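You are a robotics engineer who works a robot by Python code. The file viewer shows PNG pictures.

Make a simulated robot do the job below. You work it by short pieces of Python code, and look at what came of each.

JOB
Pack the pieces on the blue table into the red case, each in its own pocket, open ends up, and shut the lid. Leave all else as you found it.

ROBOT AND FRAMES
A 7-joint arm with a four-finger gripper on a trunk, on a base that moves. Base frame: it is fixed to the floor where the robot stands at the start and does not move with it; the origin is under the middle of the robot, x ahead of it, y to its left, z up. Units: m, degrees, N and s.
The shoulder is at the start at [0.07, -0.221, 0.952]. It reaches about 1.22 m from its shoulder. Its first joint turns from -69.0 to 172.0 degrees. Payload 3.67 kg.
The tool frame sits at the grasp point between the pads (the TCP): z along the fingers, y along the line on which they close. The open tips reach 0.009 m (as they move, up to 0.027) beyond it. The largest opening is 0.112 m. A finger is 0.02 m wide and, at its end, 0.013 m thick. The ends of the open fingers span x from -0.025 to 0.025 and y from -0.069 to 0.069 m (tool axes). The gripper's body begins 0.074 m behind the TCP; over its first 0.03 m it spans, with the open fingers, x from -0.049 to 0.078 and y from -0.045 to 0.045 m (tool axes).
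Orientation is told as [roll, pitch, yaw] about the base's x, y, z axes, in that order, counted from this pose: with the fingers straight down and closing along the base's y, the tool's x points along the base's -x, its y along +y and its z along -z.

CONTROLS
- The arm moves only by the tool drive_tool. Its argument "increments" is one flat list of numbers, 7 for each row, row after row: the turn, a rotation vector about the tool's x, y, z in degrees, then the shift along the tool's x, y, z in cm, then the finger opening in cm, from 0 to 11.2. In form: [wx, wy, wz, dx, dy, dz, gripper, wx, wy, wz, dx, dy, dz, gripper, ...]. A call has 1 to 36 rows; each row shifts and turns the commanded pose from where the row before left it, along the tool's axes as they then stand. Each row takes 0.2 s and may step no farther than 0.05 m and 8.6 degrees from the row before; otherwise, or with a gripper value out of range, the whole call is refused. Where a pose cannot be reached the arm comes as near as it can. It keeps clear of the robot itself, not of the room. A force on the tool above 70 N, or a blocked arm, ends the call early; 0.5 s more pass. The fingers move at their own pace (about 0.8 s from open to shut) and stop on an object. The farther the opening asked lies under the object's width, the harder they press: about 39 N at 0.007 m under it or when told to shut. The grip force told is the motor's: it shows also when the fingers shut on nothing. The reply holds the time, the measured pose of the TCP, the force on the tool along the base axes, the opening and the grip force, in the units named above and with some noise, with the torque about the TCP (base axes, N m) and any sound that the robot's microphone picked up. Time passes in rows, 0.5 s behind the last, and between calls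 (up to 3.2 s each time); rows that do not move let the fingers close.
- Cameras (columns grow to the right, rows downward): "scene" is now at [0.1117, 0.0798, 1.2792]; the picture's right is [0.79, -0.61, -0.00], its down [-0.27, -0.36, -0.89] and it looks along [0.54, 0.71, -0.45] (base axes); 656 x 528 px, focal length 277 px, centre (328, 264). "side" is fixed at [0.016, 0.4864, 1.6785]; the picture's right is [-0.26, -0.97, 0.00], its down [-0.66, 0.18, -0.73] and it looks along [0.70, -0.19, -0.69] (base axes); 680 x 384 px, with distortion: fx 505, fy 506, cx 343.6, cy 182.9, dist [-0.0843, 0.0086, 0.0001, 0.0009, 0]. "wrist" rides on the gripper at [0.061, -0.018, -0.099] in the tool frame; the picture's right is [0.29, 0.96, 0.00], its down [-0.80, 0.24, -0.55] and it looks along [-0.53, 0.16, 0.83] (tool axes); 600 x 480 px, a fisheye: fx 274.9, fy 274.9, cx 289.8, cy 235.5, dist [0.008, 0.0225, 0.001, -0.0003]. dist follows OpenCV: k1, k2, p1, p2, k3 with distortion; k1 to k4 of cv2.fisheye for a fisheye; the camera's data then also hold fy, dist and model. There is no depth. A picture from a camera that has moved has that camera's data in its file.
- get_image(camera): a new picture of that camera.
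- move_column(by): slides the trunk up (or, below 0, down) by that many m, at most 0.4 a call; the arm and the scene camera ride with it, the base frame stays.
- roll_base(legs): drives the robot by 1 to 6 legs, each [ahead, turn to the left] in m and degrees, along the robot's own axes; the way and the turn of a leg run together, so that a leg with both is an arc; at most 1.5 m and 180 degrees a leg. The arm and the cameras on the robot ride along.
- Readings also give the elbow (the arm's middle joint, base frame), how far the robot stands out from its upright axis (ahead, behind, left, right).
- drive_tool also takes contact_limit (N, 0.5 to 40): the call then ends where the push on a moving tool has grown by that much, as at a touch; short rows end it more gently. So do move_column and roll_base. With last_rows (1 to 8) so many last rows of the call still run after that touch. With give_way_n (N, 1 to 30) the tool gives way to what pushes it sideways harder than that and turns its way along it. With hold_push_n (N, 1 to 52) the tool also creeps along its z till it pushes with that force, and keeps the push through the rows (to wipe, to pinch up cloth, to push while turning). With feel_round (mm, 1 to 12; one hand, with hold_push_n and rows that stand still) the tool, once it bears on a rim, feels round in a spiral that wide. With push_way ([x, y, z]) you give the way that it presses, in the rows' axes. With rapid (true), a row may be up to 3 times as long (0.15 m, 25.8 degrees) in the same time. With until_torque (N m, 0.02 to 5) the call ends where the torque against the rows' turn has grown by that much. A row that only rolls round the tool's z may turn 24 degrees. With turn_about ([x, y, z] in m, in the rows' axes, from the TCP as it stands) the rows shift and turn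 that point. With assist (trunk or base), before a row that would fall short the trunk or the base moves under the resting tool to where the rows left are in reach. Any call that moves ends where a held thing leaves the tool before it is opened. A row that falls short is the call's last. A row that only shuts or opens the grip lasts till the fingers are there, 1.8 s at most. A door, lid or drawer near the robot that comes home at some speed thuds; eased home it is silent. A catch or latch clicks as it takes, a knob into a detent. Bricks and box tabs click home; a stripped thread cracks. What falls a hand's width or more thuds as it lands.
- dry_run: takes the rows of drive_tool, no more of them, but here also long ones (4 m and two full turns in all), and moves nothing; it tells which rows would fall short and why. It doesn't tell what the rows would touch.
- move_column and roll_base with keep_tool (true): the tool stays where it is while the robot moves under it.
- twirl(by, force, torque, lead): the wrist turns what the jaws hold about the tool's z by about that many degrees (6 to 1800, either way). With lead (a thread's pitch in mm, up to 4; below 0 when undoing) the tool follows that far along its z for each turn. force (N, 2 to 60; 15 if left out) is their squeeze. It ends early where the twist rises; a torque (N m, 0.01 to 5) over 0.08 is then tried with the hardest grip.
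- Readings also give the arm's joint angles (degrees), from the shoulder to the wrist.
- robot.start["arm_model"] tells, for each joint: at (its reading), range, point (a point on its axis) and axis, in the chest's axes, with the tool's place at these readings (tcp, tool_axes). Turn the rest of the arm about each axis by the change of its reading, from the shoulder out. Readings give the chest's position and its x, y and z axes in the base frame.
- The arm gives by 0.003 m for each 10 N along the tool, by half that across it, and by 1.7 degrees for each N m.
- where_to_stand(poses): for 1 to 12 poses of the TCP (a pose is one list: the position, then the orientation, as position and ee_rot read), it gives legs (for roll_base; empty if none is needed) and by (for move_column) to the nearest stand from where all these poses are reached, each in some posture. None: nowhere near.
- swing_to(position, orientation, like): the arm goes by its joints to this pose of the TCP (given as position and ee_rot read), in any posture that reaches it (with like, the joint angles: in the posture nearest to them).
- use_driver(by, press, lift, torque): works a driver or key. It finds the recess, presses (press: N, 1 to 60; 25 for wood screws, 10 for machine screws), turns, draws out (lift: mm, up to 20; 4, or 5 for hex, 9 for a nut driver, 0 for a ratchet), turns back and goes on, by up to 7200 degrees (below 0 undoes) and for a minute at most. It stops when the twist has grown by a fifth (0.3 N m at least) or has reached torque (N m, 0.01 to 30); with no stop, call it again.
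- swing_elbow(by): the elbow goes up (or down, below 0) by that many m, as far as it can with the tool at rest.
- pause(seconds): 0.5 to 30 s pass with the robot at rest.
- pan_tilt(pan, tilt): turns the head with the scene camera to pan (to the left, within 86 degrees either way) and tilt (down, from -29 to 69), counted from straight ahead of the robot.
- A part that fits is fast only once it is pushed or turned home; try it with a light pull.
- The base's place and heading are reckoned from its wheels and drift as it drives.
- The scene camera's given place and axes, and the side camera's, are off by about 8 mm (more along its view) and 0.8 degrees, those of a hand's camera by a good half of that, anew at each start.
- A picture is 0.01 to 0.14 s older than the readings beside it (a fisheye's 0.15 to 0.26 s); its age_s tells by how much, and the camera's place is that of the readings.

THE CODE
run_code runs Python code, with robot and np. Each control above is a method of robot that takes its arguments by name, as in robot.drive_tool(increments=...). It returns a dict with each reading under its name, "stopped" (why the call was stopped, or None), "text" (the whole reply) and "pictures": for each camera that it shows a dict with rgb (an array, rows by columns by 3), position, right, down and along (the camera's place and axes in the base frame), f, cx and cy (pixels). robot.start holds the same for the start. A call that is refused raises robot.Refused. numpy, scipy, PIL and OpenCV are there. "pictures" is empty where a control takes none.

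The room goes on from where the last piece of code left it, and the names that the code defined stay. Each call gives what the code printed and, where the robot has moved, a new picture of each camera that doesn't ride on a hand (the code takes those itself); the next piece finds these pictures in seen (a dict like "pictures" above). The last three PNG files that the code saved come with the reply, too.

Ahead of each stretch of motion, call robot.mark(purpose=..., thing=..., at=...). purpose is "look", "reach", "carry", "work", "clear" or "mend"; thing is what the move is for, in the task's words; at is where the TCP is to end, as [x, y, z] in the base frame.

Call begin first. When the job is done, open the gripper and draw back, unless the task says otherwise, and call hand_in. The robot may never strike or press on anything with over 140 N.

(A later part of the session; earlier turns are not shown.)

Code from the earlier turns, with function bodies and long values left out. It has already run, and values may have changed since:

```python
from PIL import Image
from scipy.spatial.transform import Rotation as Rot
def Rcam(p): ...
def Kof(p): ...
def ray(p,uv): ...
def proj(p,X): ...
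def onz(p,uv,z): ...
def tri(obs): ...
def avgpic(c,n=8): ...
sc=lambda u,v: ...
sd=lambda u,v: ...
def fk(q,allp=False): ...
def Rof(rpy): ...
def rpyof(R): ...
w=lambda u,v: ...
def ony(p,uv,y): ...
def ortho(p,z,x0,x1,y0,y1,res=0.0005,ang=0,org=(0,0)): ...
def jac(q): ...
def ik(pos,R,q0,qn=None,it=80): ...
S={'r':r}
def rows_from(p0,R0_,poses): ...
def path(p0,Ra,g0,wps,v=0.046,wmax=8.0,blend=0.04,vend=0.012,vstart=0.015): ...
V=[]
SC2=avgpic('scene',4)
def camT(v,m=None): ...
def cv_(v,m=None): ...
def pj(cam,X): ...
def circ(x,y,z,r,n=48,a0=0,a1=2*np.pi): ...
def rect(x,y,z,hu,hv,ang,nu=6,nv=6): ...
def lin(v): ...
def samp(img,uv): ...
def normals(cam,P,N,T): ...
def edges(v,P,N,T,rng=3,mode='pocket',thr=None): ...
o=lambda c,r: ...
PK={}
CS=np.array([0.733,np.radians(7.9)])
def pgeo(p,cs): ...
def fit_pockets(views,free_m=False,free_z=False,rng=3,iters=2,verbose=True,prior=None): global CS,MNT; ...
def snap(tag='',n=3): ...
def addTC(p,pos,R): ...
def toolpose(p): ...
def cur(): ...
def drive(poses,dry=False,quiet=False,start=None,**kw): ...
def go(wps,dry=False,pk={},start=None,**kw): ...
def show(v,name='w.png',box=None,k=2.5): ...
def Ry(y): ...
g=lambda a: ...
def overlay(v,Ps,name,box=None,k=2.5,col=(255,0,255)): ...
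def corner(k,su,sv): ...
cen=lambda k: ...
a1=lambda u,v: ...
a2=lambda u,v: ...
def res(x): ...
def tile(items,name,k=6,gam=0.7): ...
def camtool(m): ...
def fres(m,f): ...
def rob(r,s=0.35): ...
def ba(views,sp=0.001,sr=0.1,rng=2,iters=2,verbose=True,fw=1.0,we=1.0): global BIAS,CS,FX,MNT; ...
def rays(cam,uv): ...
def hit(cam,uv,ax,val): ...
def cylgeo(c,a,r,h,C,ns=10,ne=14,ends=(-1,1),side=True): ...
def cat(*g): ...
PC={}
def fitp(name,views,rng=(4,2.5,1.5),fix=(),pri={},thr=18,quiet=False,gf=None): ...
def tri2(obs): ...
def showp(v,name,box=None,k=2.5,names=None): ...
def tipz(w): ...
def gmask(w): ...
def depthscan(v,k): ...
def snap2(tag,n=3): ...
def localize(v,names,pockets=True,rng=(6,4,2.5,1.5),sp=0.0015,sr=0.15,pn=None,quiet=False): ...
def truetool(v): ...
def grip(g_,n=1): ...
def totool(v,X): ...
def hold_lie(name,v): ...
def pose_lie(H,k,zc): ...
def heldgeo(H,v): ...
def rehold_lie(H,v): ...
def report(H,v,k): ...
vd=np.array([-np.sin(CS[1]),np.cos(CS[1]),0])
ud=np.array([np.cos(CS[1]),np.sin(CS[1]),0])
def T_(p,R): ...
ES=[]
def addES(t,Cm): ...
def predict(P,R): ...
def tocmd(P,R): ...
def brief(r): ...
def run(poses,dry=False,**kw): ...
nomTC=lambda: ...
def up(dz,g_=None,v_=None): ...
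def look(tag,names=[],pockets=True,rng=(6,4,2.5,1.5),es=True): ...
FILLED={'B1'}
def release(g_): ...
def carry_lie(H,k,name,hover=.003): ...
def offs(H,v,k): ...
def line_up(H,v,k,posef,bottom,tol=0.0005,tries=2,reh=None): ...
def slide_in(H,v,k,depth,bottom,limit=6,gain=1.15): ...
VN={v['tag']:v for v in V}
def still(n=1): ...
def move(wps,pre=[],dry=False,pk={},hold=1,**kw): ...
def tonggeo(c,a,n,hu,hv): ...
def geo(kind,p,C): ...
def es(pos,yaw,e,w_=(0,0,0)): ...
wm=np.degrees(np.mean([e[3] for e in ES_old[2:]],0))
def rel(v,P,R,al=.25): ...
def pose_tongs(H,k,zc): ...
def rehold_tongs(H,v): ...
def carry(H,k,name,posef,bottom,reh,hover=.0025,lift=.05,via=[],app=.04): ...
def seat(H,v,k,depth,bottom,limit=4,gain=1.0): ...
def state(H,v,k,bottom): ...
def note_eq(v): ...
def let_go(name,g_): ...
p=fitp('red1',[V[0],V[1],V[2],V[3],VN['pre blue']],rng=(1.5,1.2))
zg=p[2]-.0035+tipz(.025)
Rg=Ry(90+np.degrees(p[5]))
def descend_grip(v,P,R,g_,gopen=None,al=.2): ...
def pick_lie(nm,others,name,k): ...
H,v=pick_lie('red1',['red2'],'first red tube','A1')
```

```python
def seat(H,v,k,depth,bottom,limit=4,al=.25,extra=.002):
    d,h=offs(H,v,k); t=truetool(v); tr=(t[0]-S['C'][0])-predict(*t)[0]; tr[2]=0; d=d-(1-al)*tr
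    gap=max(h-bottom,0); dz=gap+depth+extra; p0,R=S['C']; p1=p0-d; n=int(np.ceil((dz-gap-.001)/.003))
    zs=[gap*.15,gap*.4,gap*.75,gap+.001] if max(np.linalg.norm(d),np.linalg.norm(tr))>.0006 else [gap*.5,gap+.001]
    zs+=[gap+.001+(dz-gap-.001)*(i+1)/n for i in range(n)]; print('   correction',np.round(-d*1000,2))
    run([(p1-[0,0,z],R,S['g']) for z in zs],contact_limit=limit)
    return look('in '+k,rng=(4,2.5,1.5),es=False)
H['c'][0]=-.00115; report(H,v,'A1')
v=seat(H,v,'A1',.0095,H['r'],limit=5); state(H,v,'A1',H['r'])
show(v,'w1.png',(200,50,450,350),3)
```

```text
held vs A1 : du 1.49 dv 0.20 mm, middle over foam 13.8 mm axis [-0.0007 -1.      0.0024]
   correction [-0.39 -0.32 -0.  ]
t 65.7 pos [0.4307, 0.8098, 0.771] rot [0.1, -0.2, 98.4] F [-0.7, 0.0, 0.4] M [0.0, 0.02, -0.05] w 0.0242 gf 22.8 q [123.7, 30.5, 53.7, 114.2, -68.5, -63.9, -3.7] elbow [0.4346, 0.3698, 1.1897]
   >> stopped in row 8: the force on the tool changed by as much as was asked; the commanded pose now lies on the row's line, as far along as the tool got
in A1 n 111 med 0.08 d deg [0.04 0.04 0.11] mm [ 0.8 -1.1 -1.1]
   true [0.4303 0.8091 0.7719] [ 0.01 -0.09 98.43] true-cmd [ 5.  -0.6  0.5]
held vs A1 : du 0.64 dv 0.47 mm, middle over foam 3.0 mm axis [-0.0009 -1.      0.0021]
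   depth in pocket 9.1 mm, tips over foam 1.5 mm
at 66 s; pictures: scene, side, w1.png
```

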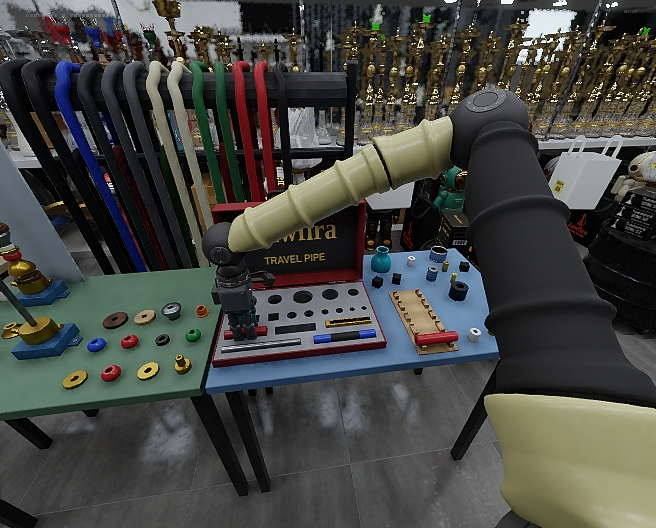

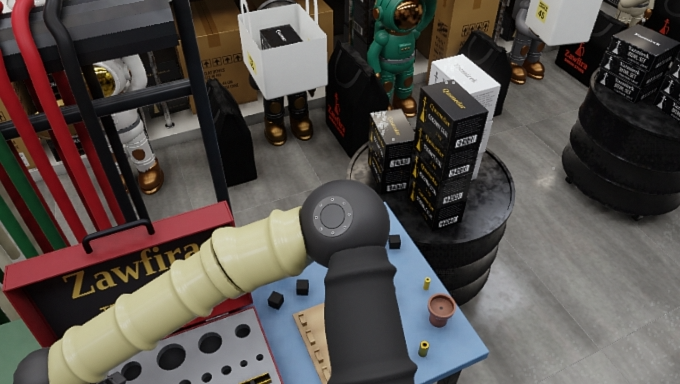

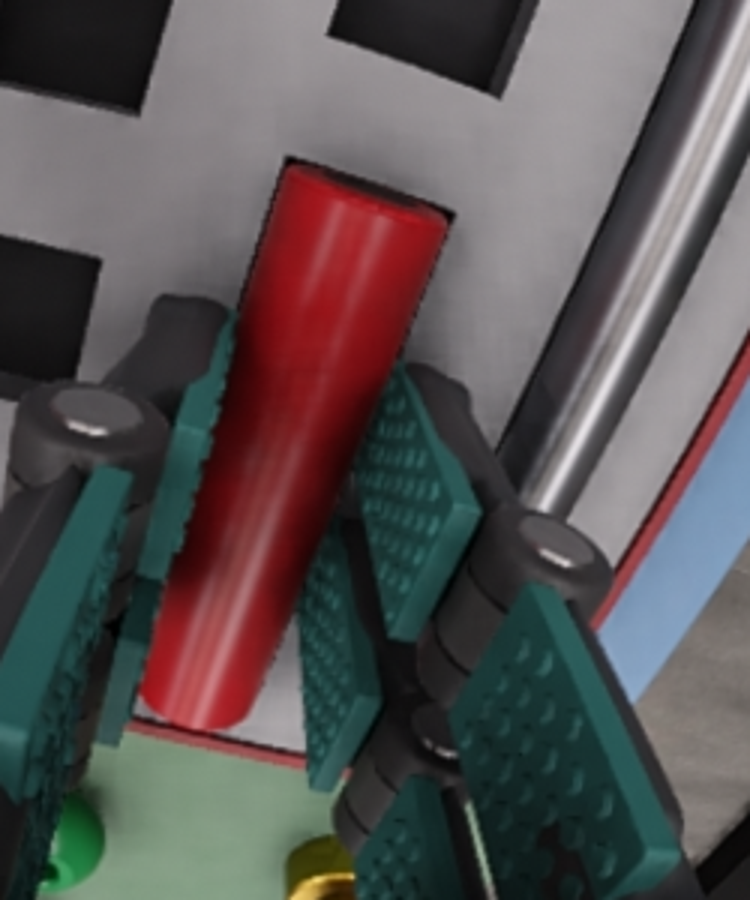

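```python
note_eq(v); FILLED.add('A1'); VN={v['tag']:v for v in V}
es([.4636,.3574,.77],98,(2.4,-2.3,1.0),wm)
let_go('first red tube',.034)
p=fitp('red2',[V[0],V[1],V[2],V[3],VN['pre blue'],VN['pre tongs']],rng=(1.5,1.2)); zg=p[2]-.004+tipz(.025); Rg=Ry(90+np.degrees(p[5]))
robot.mark(purpose='reach',thing='second red tube',at=[p[0],p[1],zg])
def reach_grip(P,R,go_,gc,lift=.05,app=.05,via=[],slow=.015):
    W_=[up(lift)[1:]]+[(*tocmd(w_[0],w_[1]),*w_[2:]) for w_ in via+[(P+[0,0,app],R,go_),(P+[0,0,slow],R,go_),(P,R,go_,.004)]]
    rows=path(*S['C'],S['g'],W_,vend=.002); rows+=[rows[-1],(*rows[-1][:2],gc)]
    d=robot.dry_run(increments=rows_from(*S['C'],rows))['text']; assert 'every row is in reach' in d,d
    return run(rows)
reach_grip(np.r_[p[:2],zg],Rg,.038,.0205)
v=look('held red2',[],pockets=False,es=False)
PC['red2'][1][3:5]=[.0122,.0494]; H=hold_lie('red2',v)
overlay(v,[heldgeo(H,v)[0]],'w1.png',(220,70,380,320),5)
```

```text
t 66.3 pos [0.431, 0.8095, 0.7708] rot [0.1, -0.2, 98.4] F [0.2, 0.0, 0.3] M [-0.01, -0.02, -0.04] w 0.0341 gf 0.1 q [123.7, 30.5, 53.7, 114.2, -68.5, -63.9, -3.8] elbow [0.4344, 0.3702, 1.1902]
   >> mean force: [-0.13, 0.33, 0.26]
red2 [418.  351.9 744.2  12.   49.6 150.8] [(18, 0.1), (18, 0.12), (46, 0.31), (48, 0.25), (36, 0.17), (27, 0.22)]
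t 71.1 pos [0.417, 0.352, 0.7687] rot [0.1, 0.1, 98.5] F [-0.1, 1.1, 0.6] M [-0.07, -0.01, 0.01] w 0.0243 gf 19.4 q [145.2, 99.0, 44.6, 135.1, -88.5, -102.0, -33.7] elbow [0.1881, -0.0536, 0.8915]
   >> mean force: [0.03, 0.15, 0.22]
   true [0.4169 0.352  0.7685] [-0.04  0.14 98.57] true-cmd [ 1.2 -2.   1.9]
red2 [417.4 350.7 744.2  12.2  49.4 146. ] [(22, 0.2)]
in hand mm [ 1.3939 -0.311  24.2882] [-1.     -0.0036 -0.0025]
at 71 s; pictures: scene, side, w1.png
```

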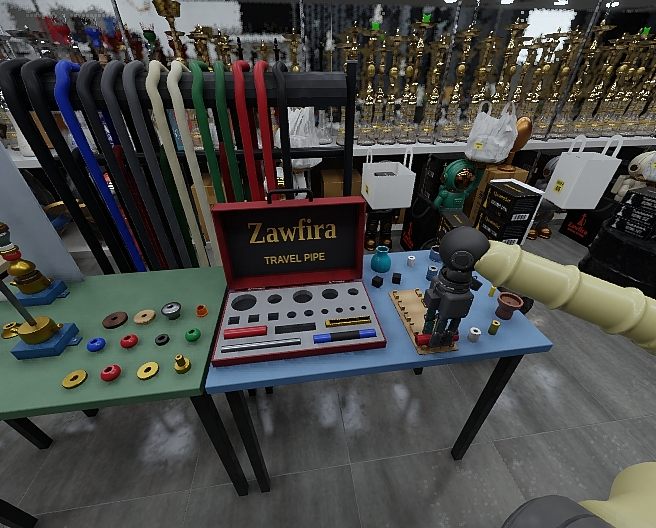

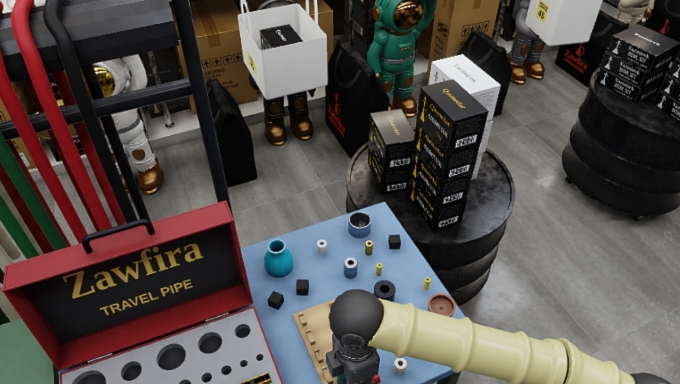

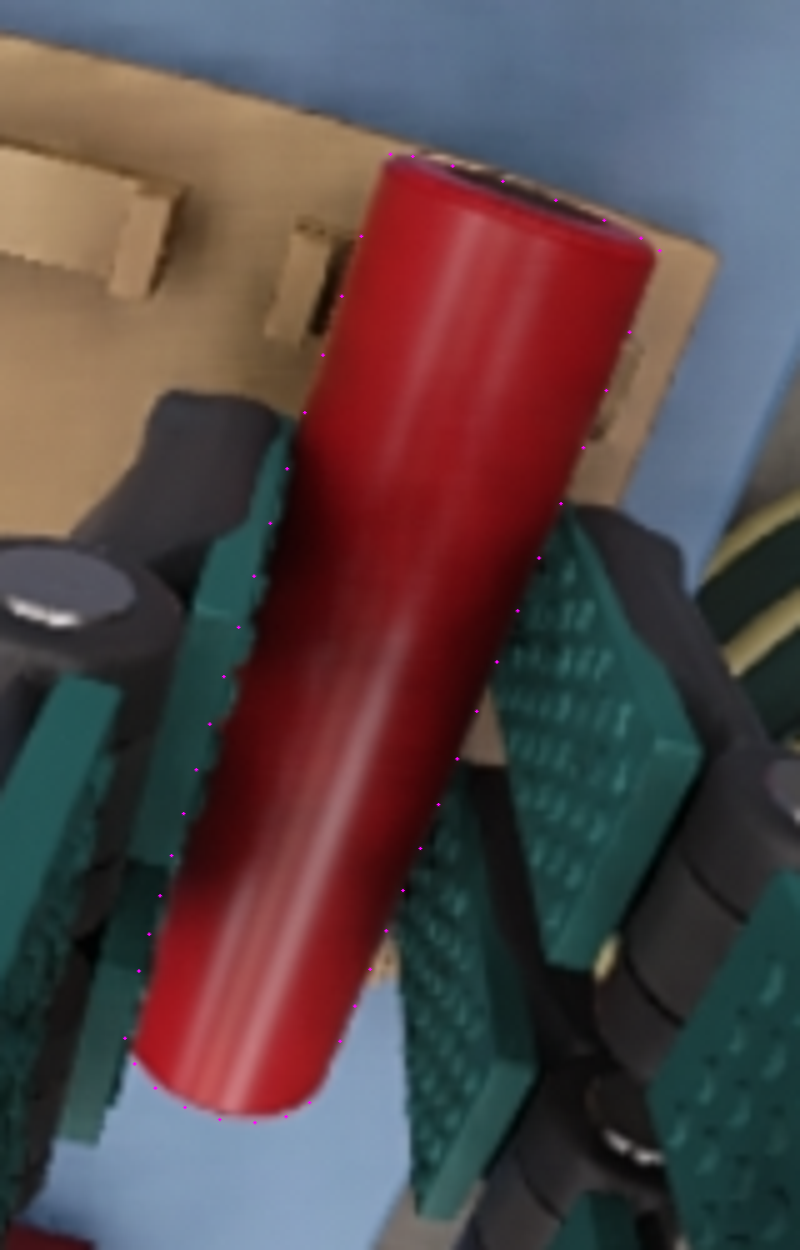

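```python
H['c'][0]=.0009; H['h']=.0498; addES(truetool(v),S['C'])
keep=lambda H,v:H
H,v=carry(H,'A2','second red tube',pose_lie,H['r'],keep); print('predicted eq',predict(*truetool(v))[0]*1000)
overlay(v,[pgeo(PK[k],CS)[0] for k in PK]+[heldgeo(H,v)[0]],'w1.png',(220,70,380,320),4)
d,h=offs(H,v,'A2')
if np.linalg.norm(d)<.0025:
    v=seat(H,v,'A2',.0095,H['r'],limit=5); state(H,v,'A2',H['r']); show(v,'w2.png',(200,50,450,350),3)
```

```text
t 74.5 pos [0.4458, 0.6942, 0.7817] rot [0.2, 0.0, 98.5] F [0.6, -0.7, -1.0] M [0.01, 0.0, 0.0] w 0.0243 gf 19.7 q [127.6, 44.4, 50.7, 121.7, -72.2, -68.0, -8.6] elbow [0.4121, 0.2448, 1.1709]
over A2 n 159 med 0.12 d deg [ 0.01 -0.01  0.08] mm [ 0.1 -1.4  0.7]
   true [0.4467 0.6926 0.7829] [ 0.15  0.04 98.49] true-cmd [ 4.1 -0.8  1.5]
held vs A2 : du -0.08 dv 0.37 mm, middle over foam 15.5 mm axis [0.0006 1.     0.0019]
predicted eq [ 4.1323 -1.1001  0.6191]
   correction [ 0.08 -0.11 -0.  ]
t 76.2 pos [0.4457, 0.6924, 0.7722] rot [0.2, 0.0, 98.5] F [-0.2, 0.7, -1.0] M [0.01, 0.03, 0.0] w 0.0243 gf 19.3 q [127.2, 44.2, 49.9, 121.8, -73.0, -67.1, -8.3] elbow [0.413, 0.2474, 1.1695]
   >> stopped in row 6: the force on the tool changed by as much as was asked; the commanded pose now lies on the row's line, as far along as the tool got
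in A2 n 150 med 0.12 d deg [-0.02 -0.09 -0.01] mm [ 0.7 -1.5 -0.5]
   true [0.4467 0.6915 0.772 ] [ 0.17  0.05 98.49] true-cmd [ 4.  -1.7  0.6]
held vs A2 : du -0.27 dv -0.67 mm, middle over foam 4.6 mm axis [0.0006 1.     0.0017]
   depth in pocket 7.6 mm, tips over foam 1.6 mm
at 76 s; pictures: scene, side, w1.png, w2.png
```

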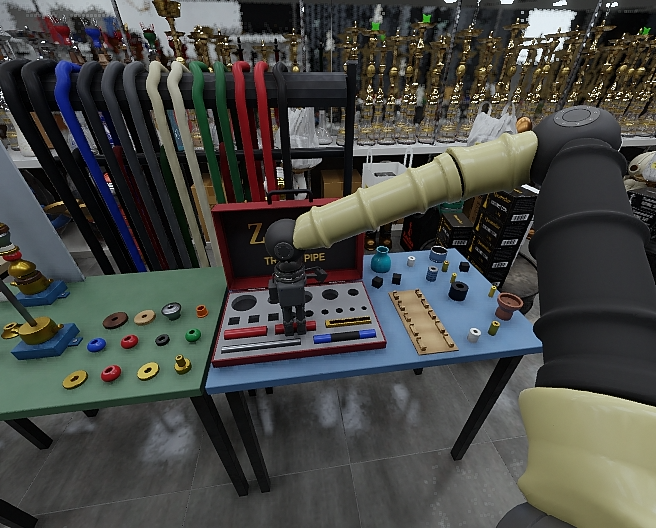

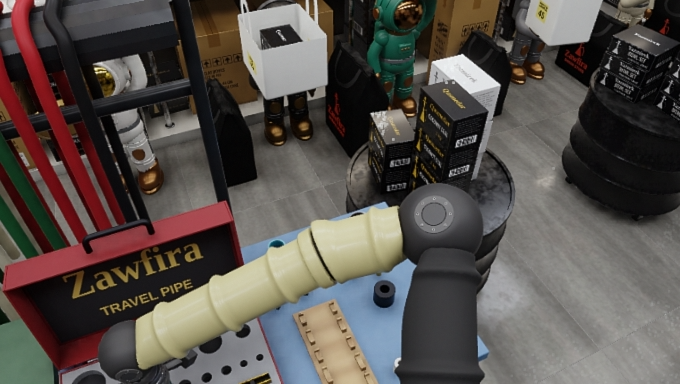

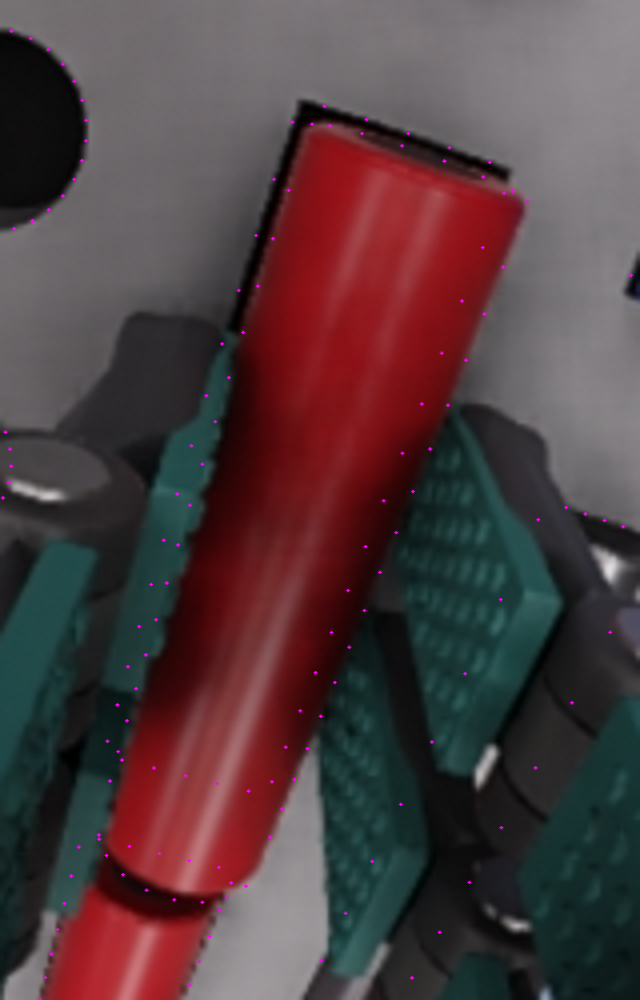

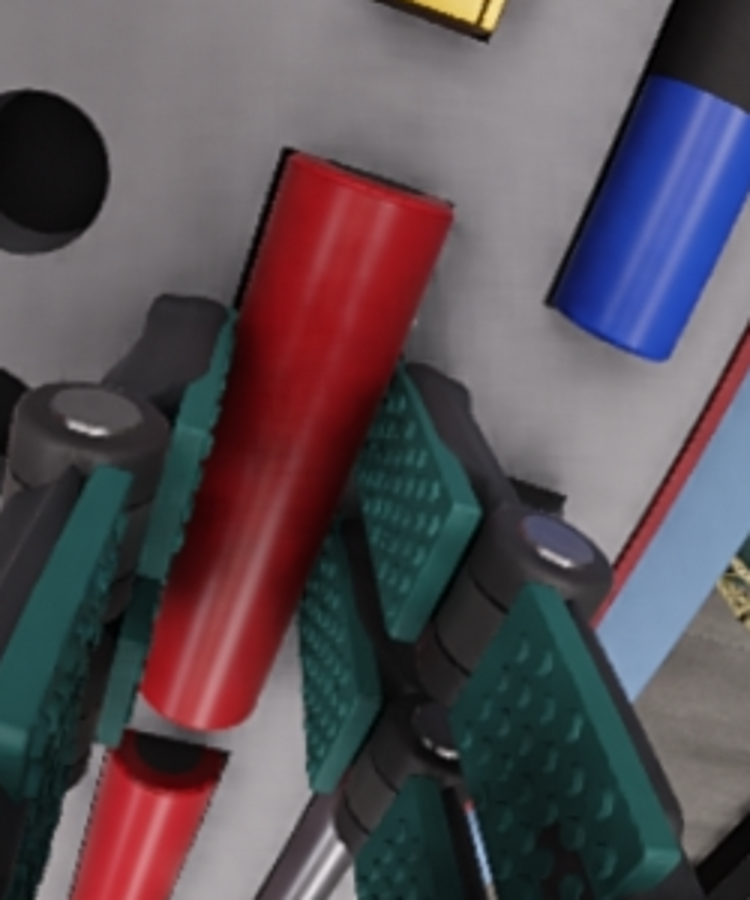

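```python
note_eq(v); FILLED.add('A2'); VN={v['tag']:v for v in V}
def boxgeo(c,Rb,hs,C,n=5):
    P=[];N=[];T=[]
    for k in range(3):
        i,j=(k+1)%3,(k+2)%3
        for si in(-1,1):
            for sj in(-1,1):
                m=c+si*hs[i]*Rb[:,i]+sj*hs[j]*Rb[:,j]; a=si*Rb[:,i]@(C-m); b=sj*Rb[:,j]@(C-m)
                if a*b<0:
                    for t in np.linspace(-.7,.7,n): P.append(m+t*hs[k]*Rb[:,k]);N.append((si*Rb[:,i]+sj*Rb[:,j])/1.414);T.append(Rb[:,k])
    return np.array(P),np.array(N),np.array(T)
_geo2=geo
def geo(kind,p,C):
    if kind=='cube': return boxgeo(np.r_[p[:2],p[2]-p[3]],Rot.from_euler('z',p[4]).as_matrix(),[p[3]]*3,C)
    return _geo2(kind,p,C)
def cube_from(v,pts,z=.746):
    X=hit(camT(v),[w(*q) for q in pts],2,z); c=X.mean(0); e=(X[1]-X[0])+(X[2]-X[3]); return np.r_[c[:2],z,.013,np.arctan2(e[1],e[0])]
vb=VN['pre blue']
PC['cube2']=('cube',cube_from(vb,[(226,322),(298,382),(263,458),(193,400)])); PC['cube1']=('cube',cube_from(vb,[(234,596),(286,545),(338,604),(286,657)]))
print(PC['cube1'],PC['cube2'])
vs=[vb,VN['pre tongs'],V[2],V[3],VN['pre red1']]
fitp('cube2',vs+[V[1]],rng=(5,3,2,1.5)); fitp('cube1',vs,rng=(5,3,2,1.5))
uvz=lambda X:np.round([(np.array(X)[:2]-PK['s6'][:2])@ud[:2]*1000,(np.array(X)[:2]-PK['s6'][:2])@vd[:2]*1000,X[2]*1000],1)
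for n_ in('cube1','cube2'): print(n_,uvz(PC[n_][1]),np.degrees(PC[n_][1][4])%90)
print('lid bottom back',uvz(tri2([(vb,w(155,673)),(VN['pre tongs'],w(63,647)),(V[2],w(301,651)),(V[3],w(217,756))])),'lid bottom front',uvz(tri2([(vb,w(290,738)),(VN['pre tongs'],w(175,708)),(V[1],w(567,550)),(V[0],w(478,449))])))
showp(vb,'w1.png',(40,100,200,300),5,names=['cube1','cube2'])
p=robot.get_image(camera='scene')['pictures']['scene']
im=Image.fromarray(np.hstack([SC2['rgb'][20:240,270:420],p['rgb'][160:380,215:365]])); im=im.point(lambda x:255*(x/255)**.6).resize((1500,1100),Image.BICUBIC); im.save('s.png')
```

```text
('cube', array([ 0.6498,  0.4526,  0.746 ,  0.013 , -2.096 ])) ('cube', array([0.6679, 0.3943, 0.746 , 0.013 , 2.8147]))
cube2 [ 669.4  395.7  744.5   12.5 2843.2] [(30, 0.5), (30, 0.23), (26, 0.38), (30, 0.32), (24, 0.21), (17, 0.2)]
cube1 [  651.6   458.7   744.1    13.9 -2112.8] [(21, 0.34), (19, 0.53), (7, 0.12), (14, 0.41)]
cube1 [119.8 -73.  744.1] 58.946317649014105
cube2 [ 128.2 -137.9  744.5] 72.9009886505635
lid bottom back [182.3 -22.9 742.1] lid bottom front [121.2 -23.1 749.4]
at 76 s; pictures: w1.png, s.png
```

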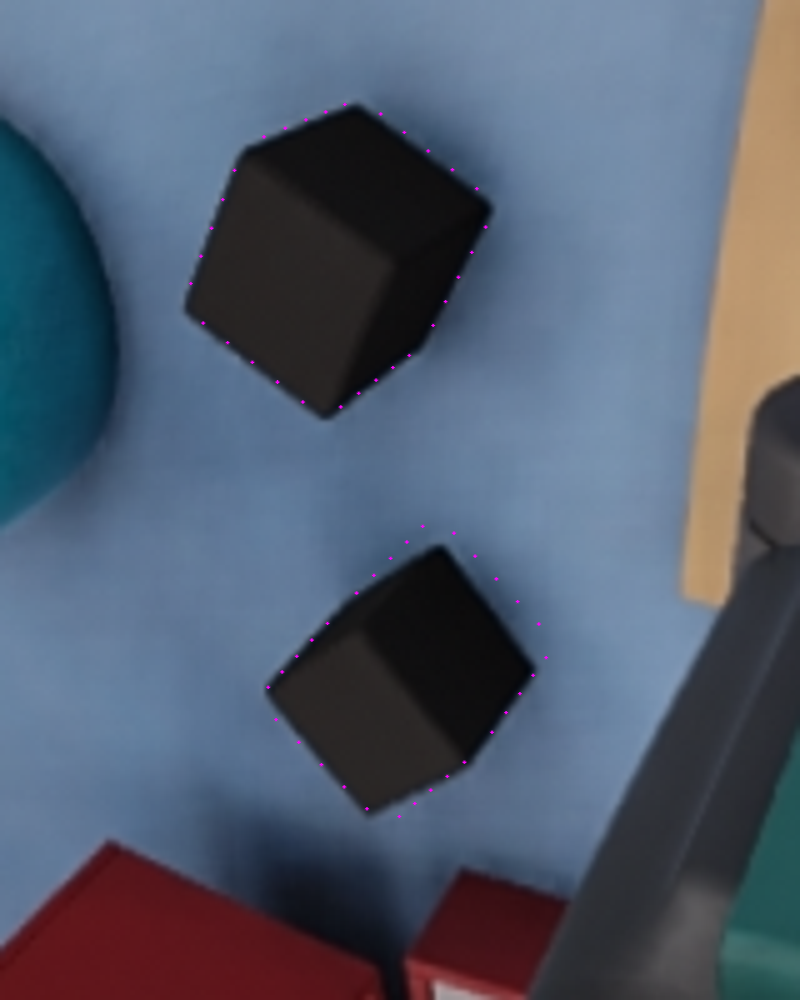

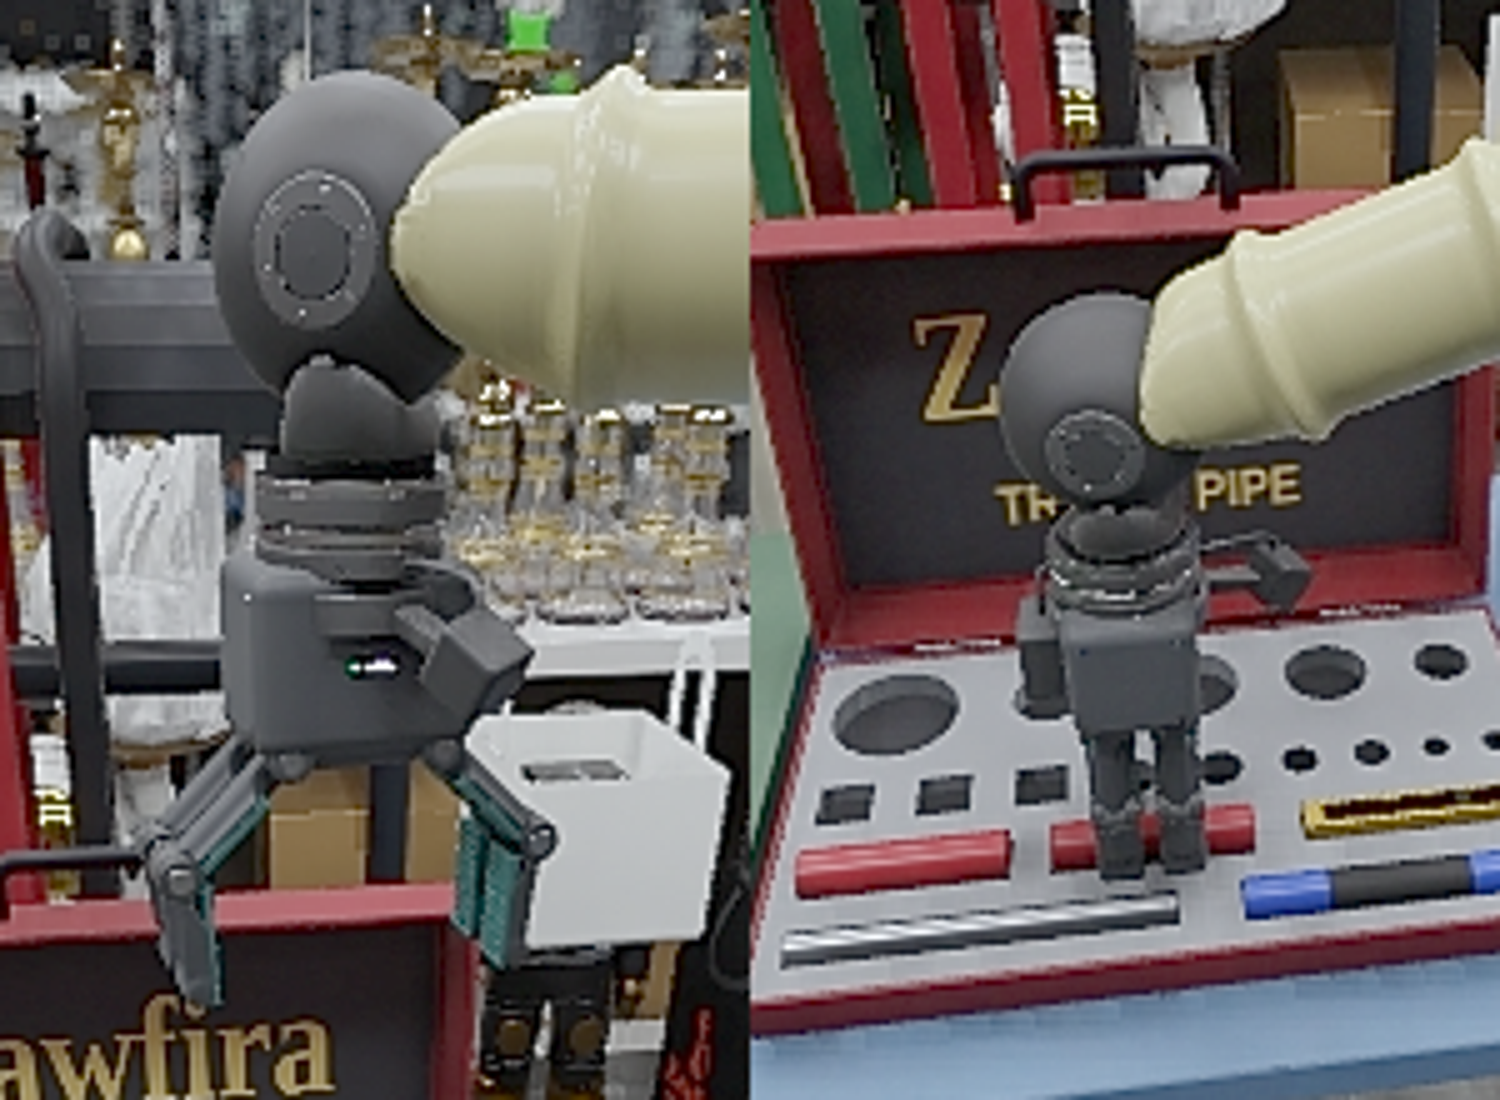

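```python
PC['cube1'][1][:4]=[.6508,.4595,.7452,.0127]; fitp('cube1',vs,rng=(4,3,2,1.5),fix=(3,),pri={2:(.7452,.0005)})
PC['cube2'][1][2:4]=[.7452,.0127]; fitp('cube2',vs+[V[1]],rng=(2,1.5),fix=(3,),pri={2:(.7452,.0005)})
p=PC['cube1'][1]; yaw=np.degrees(p[4])%90
def Rtilt(yaw,t):   # body leans toward the camera side by t degrees
    return Ry(yaw)@Rot.from_euler('y',-t,degrees=True).as_matrix()
Rg=Rtilt(yaw,12); print(Rg[:,0],Rg[:,2],rpyof(Rg))
if Rg[2,0]>0: 
    def Rtilt(yaw,t): return Ry(yaw)@Rot.from_euler('y',t,degrees=True).as_matrix()
    Rg=Rtilt(yaw,12)
print(Rg[:,0],Rg[:,2])
Pg=np.r_[p[:2],p[2]-.0095]-Rg[:,2]*tipz(.026)
# clearance of the hand to the lid
def handpts(w_):
    P=[]
    for x in np.linspace(-.049,.03,9):
        for y in np.linspace(-.046,.046,9):
            for z in(-.074,-.1,-.125,-.15): P.append([x,y,z])
    for x in(.06,.08):
        for y in(-.04,.005):
            for z in(-.085,-.13): P.append([x,y,z])
    for x in(-.026,0,.026):
        for s in(-1,1): P+=[[x,s*(w_/2+.014),tipz(w_)],[x,s*(w_/2+.023),tipz(w_)-.048]]
    for a in np.linspace(0,6.28,16):
        for z in(-.17,-.2,-.222,-.245): P.append([.045*np.cos(a),.045*np.sin(a),z])
    return np.array(P)
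LA=np.radians(6.5)
def lid_dist(P,R,w_):
    X=P+handpts(w_)@R.T; u=(X[:,:2]-PK['s6'][:2])@ud[:2]-.1212; v_=(X[:,:2]-PK['s6'][:2])@vd[:2]; z=X[:,2]-.7494
    a=u*np.sin(LA)+z*np.cos(LA); b=u*np.cos(LA)-z*np.sin(LA)
    return np.sqrt(np.maximum(np.maximum(-a,a-.25),0)**2+np.maximum(np.maximum(-b,b-.062),0)**2+np.maximum(np.maximum(-.023-v_,v_-.375),0)**2).min()
print('lid clearance',[round(lid_dist(Pg+[0,0,z],Rg,.04),4) for z in(0,.02,.05,.08)])
let_go('second red tube',.034)
robot.mark(purpose='reach',thing='first charcoal cube',at=list(Pg))
move([up(.05),([.56,.47,.825],Rtilt(yaw+8,10),.042),(Pg+[0,0,.055],Rg,.042),(Pg+[0,0,.022],Rg,.042)])
v=look('pre cube1',['cube1','cube2'],es=False); showp(v,'w1.png',names=['cube1','cube2'])
```

```text
cube1 [  650.8   460.    744.7    12.7 -2130.9] [(23, 0.5), (25, 0.3), (1, 0.49), (23, 0.45)]
cube2 [ 669.6  395.8  744.4   12.7 2847.3] [(30, 0.3), (30, 0.35), (26, 0.13), (30, 0.11), (24, 0.54), (17, 0.25)]
[-0.5196 -0.8287 -0.2079] [ 0.1104  0.1761 -0.9781] [  0.     -12.      57.9112]
[-0.5196 -0.8287 -0.2079] [ 0.1104  0.1761 -0.9781]
lid clearance [np.float64(0.016), np.float64(0.0147), np.float64(0.0177), np.float64(0.0209)]
t 76.8 pos [0.4464, 0.6927, 0.7712] rot [0.2, 0.0, 98.5] F [-0.8, -0.3, 0.6] M [-0.04, 0.03, -0.02] w 0.0339 gf 0.0 q [127.2, 44.3, 49.9, 121.9, -73.0, -67.1, -8.3] elbow [0.413, 0.2452, 1.17]
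   >> mean force: [-0.25, 0.03, -0.12]
t 79.3 pos [0.6468, 0.4543, 0.784] rot [0.3, -11.8, 58.0] F [-0.8, 0.3, 0.0] M [0.01, 0.0, 0.0] w 0.0419 gf 0.0 q [135.2, 70.4, 40.5, 107.2, -77.5, -68.6, -3.3] elbow [0.3236, 0.0462, 1.0737]
pre cube1 n 230 med 0.09 d deg [-0.26  0.14 -0.01] mm [-0.3 -1.3  0.4]
   true [0.6469 0.4543 0.7842] [  0.12 -11.96  57.9 ] true-cmd [ 1.  -2.5  1. ]
at 79 s; pictures: scene, side, w1.png
```

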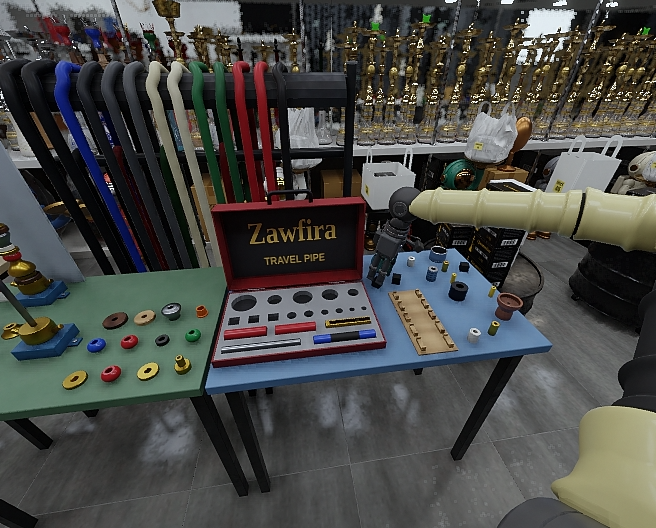

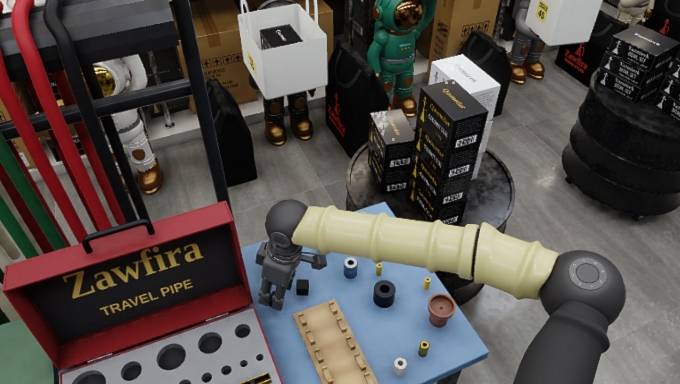

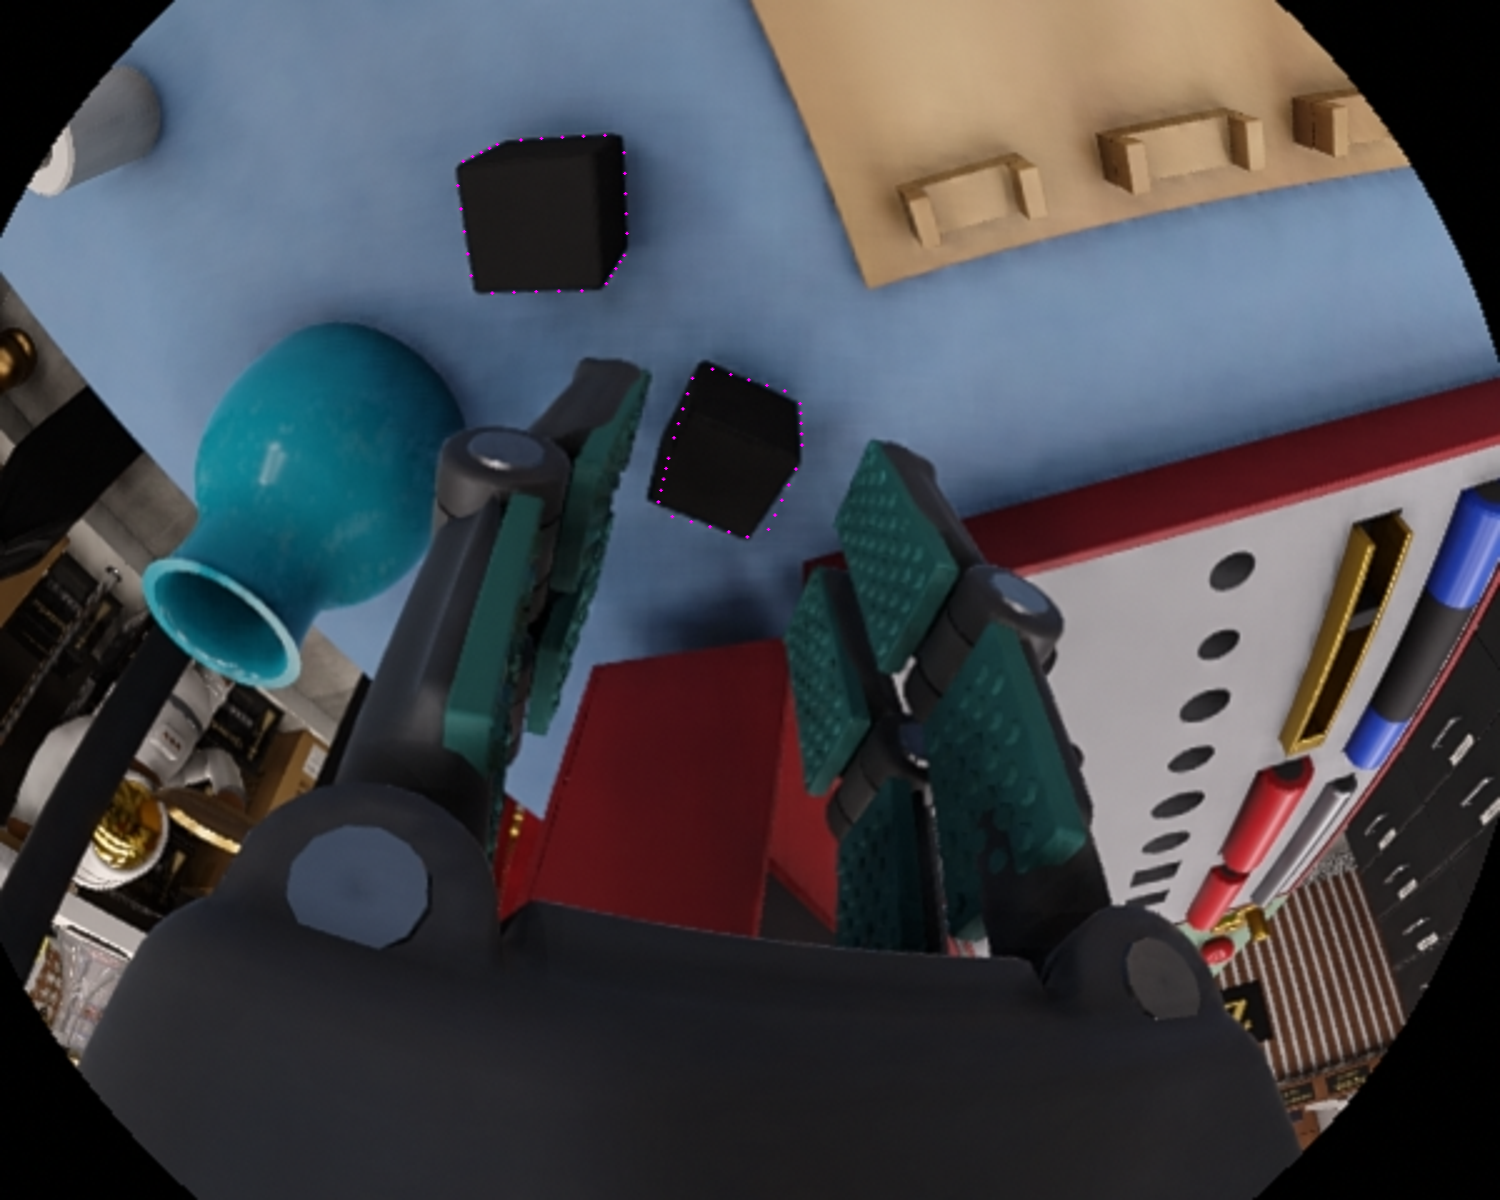

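```python
PC['cube1'][1][:2]+=[.001,-.001]
p=fitp('cube1',[v],rng=(5,3,2,1.5),fix=(2,3)); p=fitp('cube1',[v,vb,VN['pre tongs']],rng=(3,2,1.5)); yaw=np.degrees(p[4])%90; print(yaw); p=fitp('cube1',[v],rng=(2,1.5),fix=(2,3))
Rg=Rtilt(np.degrees(p[4])%90,12); Pg=np.r_[p[:2],p[2]-.0095]-Rg[:,2]*tipz(.026); print(lid_dist(Pg,Rg,.04))
descend_grip(v,Pg,Rg,.021)
v=look('held cube1',['cube2'],rng=(4,2.5,1.5),es=True)
def hold_cube(nm,v,rng=(3,2,1.5)):
    p=fitp(nm,[v],rng=rng,fix=(2,3)); pt,R=truetool(v); Rb=R.T@Rot.from_euler('z',p[4]).as_matrix()
    k=np.argmax(np.abs(Rb[0,:2])); a=Rb[:,k]*-np.sign(Rb[0,k])
    H=dict(name=nm,c=totool(v,np.r_[p[:2],p[2]-p[3]]),a=a,n=Rb[:,2],r=p[3]); print('in hand',H['c']*1000,H['a'],H['n']); return H
def cubegeoH(H,v):
    pt,R=truetool(v); a=R@H['a'];n=R@H['n']; return boxgeo(pt+R@H['c'],np.c_[a,np.cross(n,a),n],[H['r']]*3,camT(v)[1],7)
H=hold_cube('cube1',v); overlay(v,[cubegeoH(H,v)[0]],'w1.png',(220,120,380,280),6)
```

```text
cube1 [  651.1   459.1   744.7    12.7 -2135.2] [(16, 0.49)]
cube1 [  651.6   461.2   743.3    12.8 -2149.9] [(17, 0.39), (21, 0.4), (25, 0.31)]
56.820079152838915
cube1 [  651.6   460.3   743.3    12.8 -2155.9] [(18, 0.39)]
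0.01530125598076939
t 81.1 pos [0.6473, 0.4563, 0.7624] rot [0.0, -12.2, 56.5] F [0.3, -0.4, 0.8] M [0.03, 0.0, -0.01] w 0.0262 gf 22.7 q [134.0, 70.2, 39.4, 107.7, -79.1, -65.9, -1.1] elbow [0.3228, 0.0483, 1.0728]
   >> mean force: [0.09, 0.16, 0.13]
held cube1 n 234 med 0.06 d deg [-0.01  0.2   0.1 ] mm [ 0.2 -0.8 -0. ]
   true [0.6477 0.4567 0.7621] [ -0.31 -12.34  56.53] true-cmd [ 0.9 -0.7  2.2]
cube1 [  650.5   460.7   743.3    12.8 -2156.2] [(12, 0.18)]
in hand [ 1.9459  0.0864 31.8317] [-0.9769 -0.0001  0.2137] [-0.2137 -0.0053 -0.9769]
at 81 s; pictures: scene, side, w1.png
```

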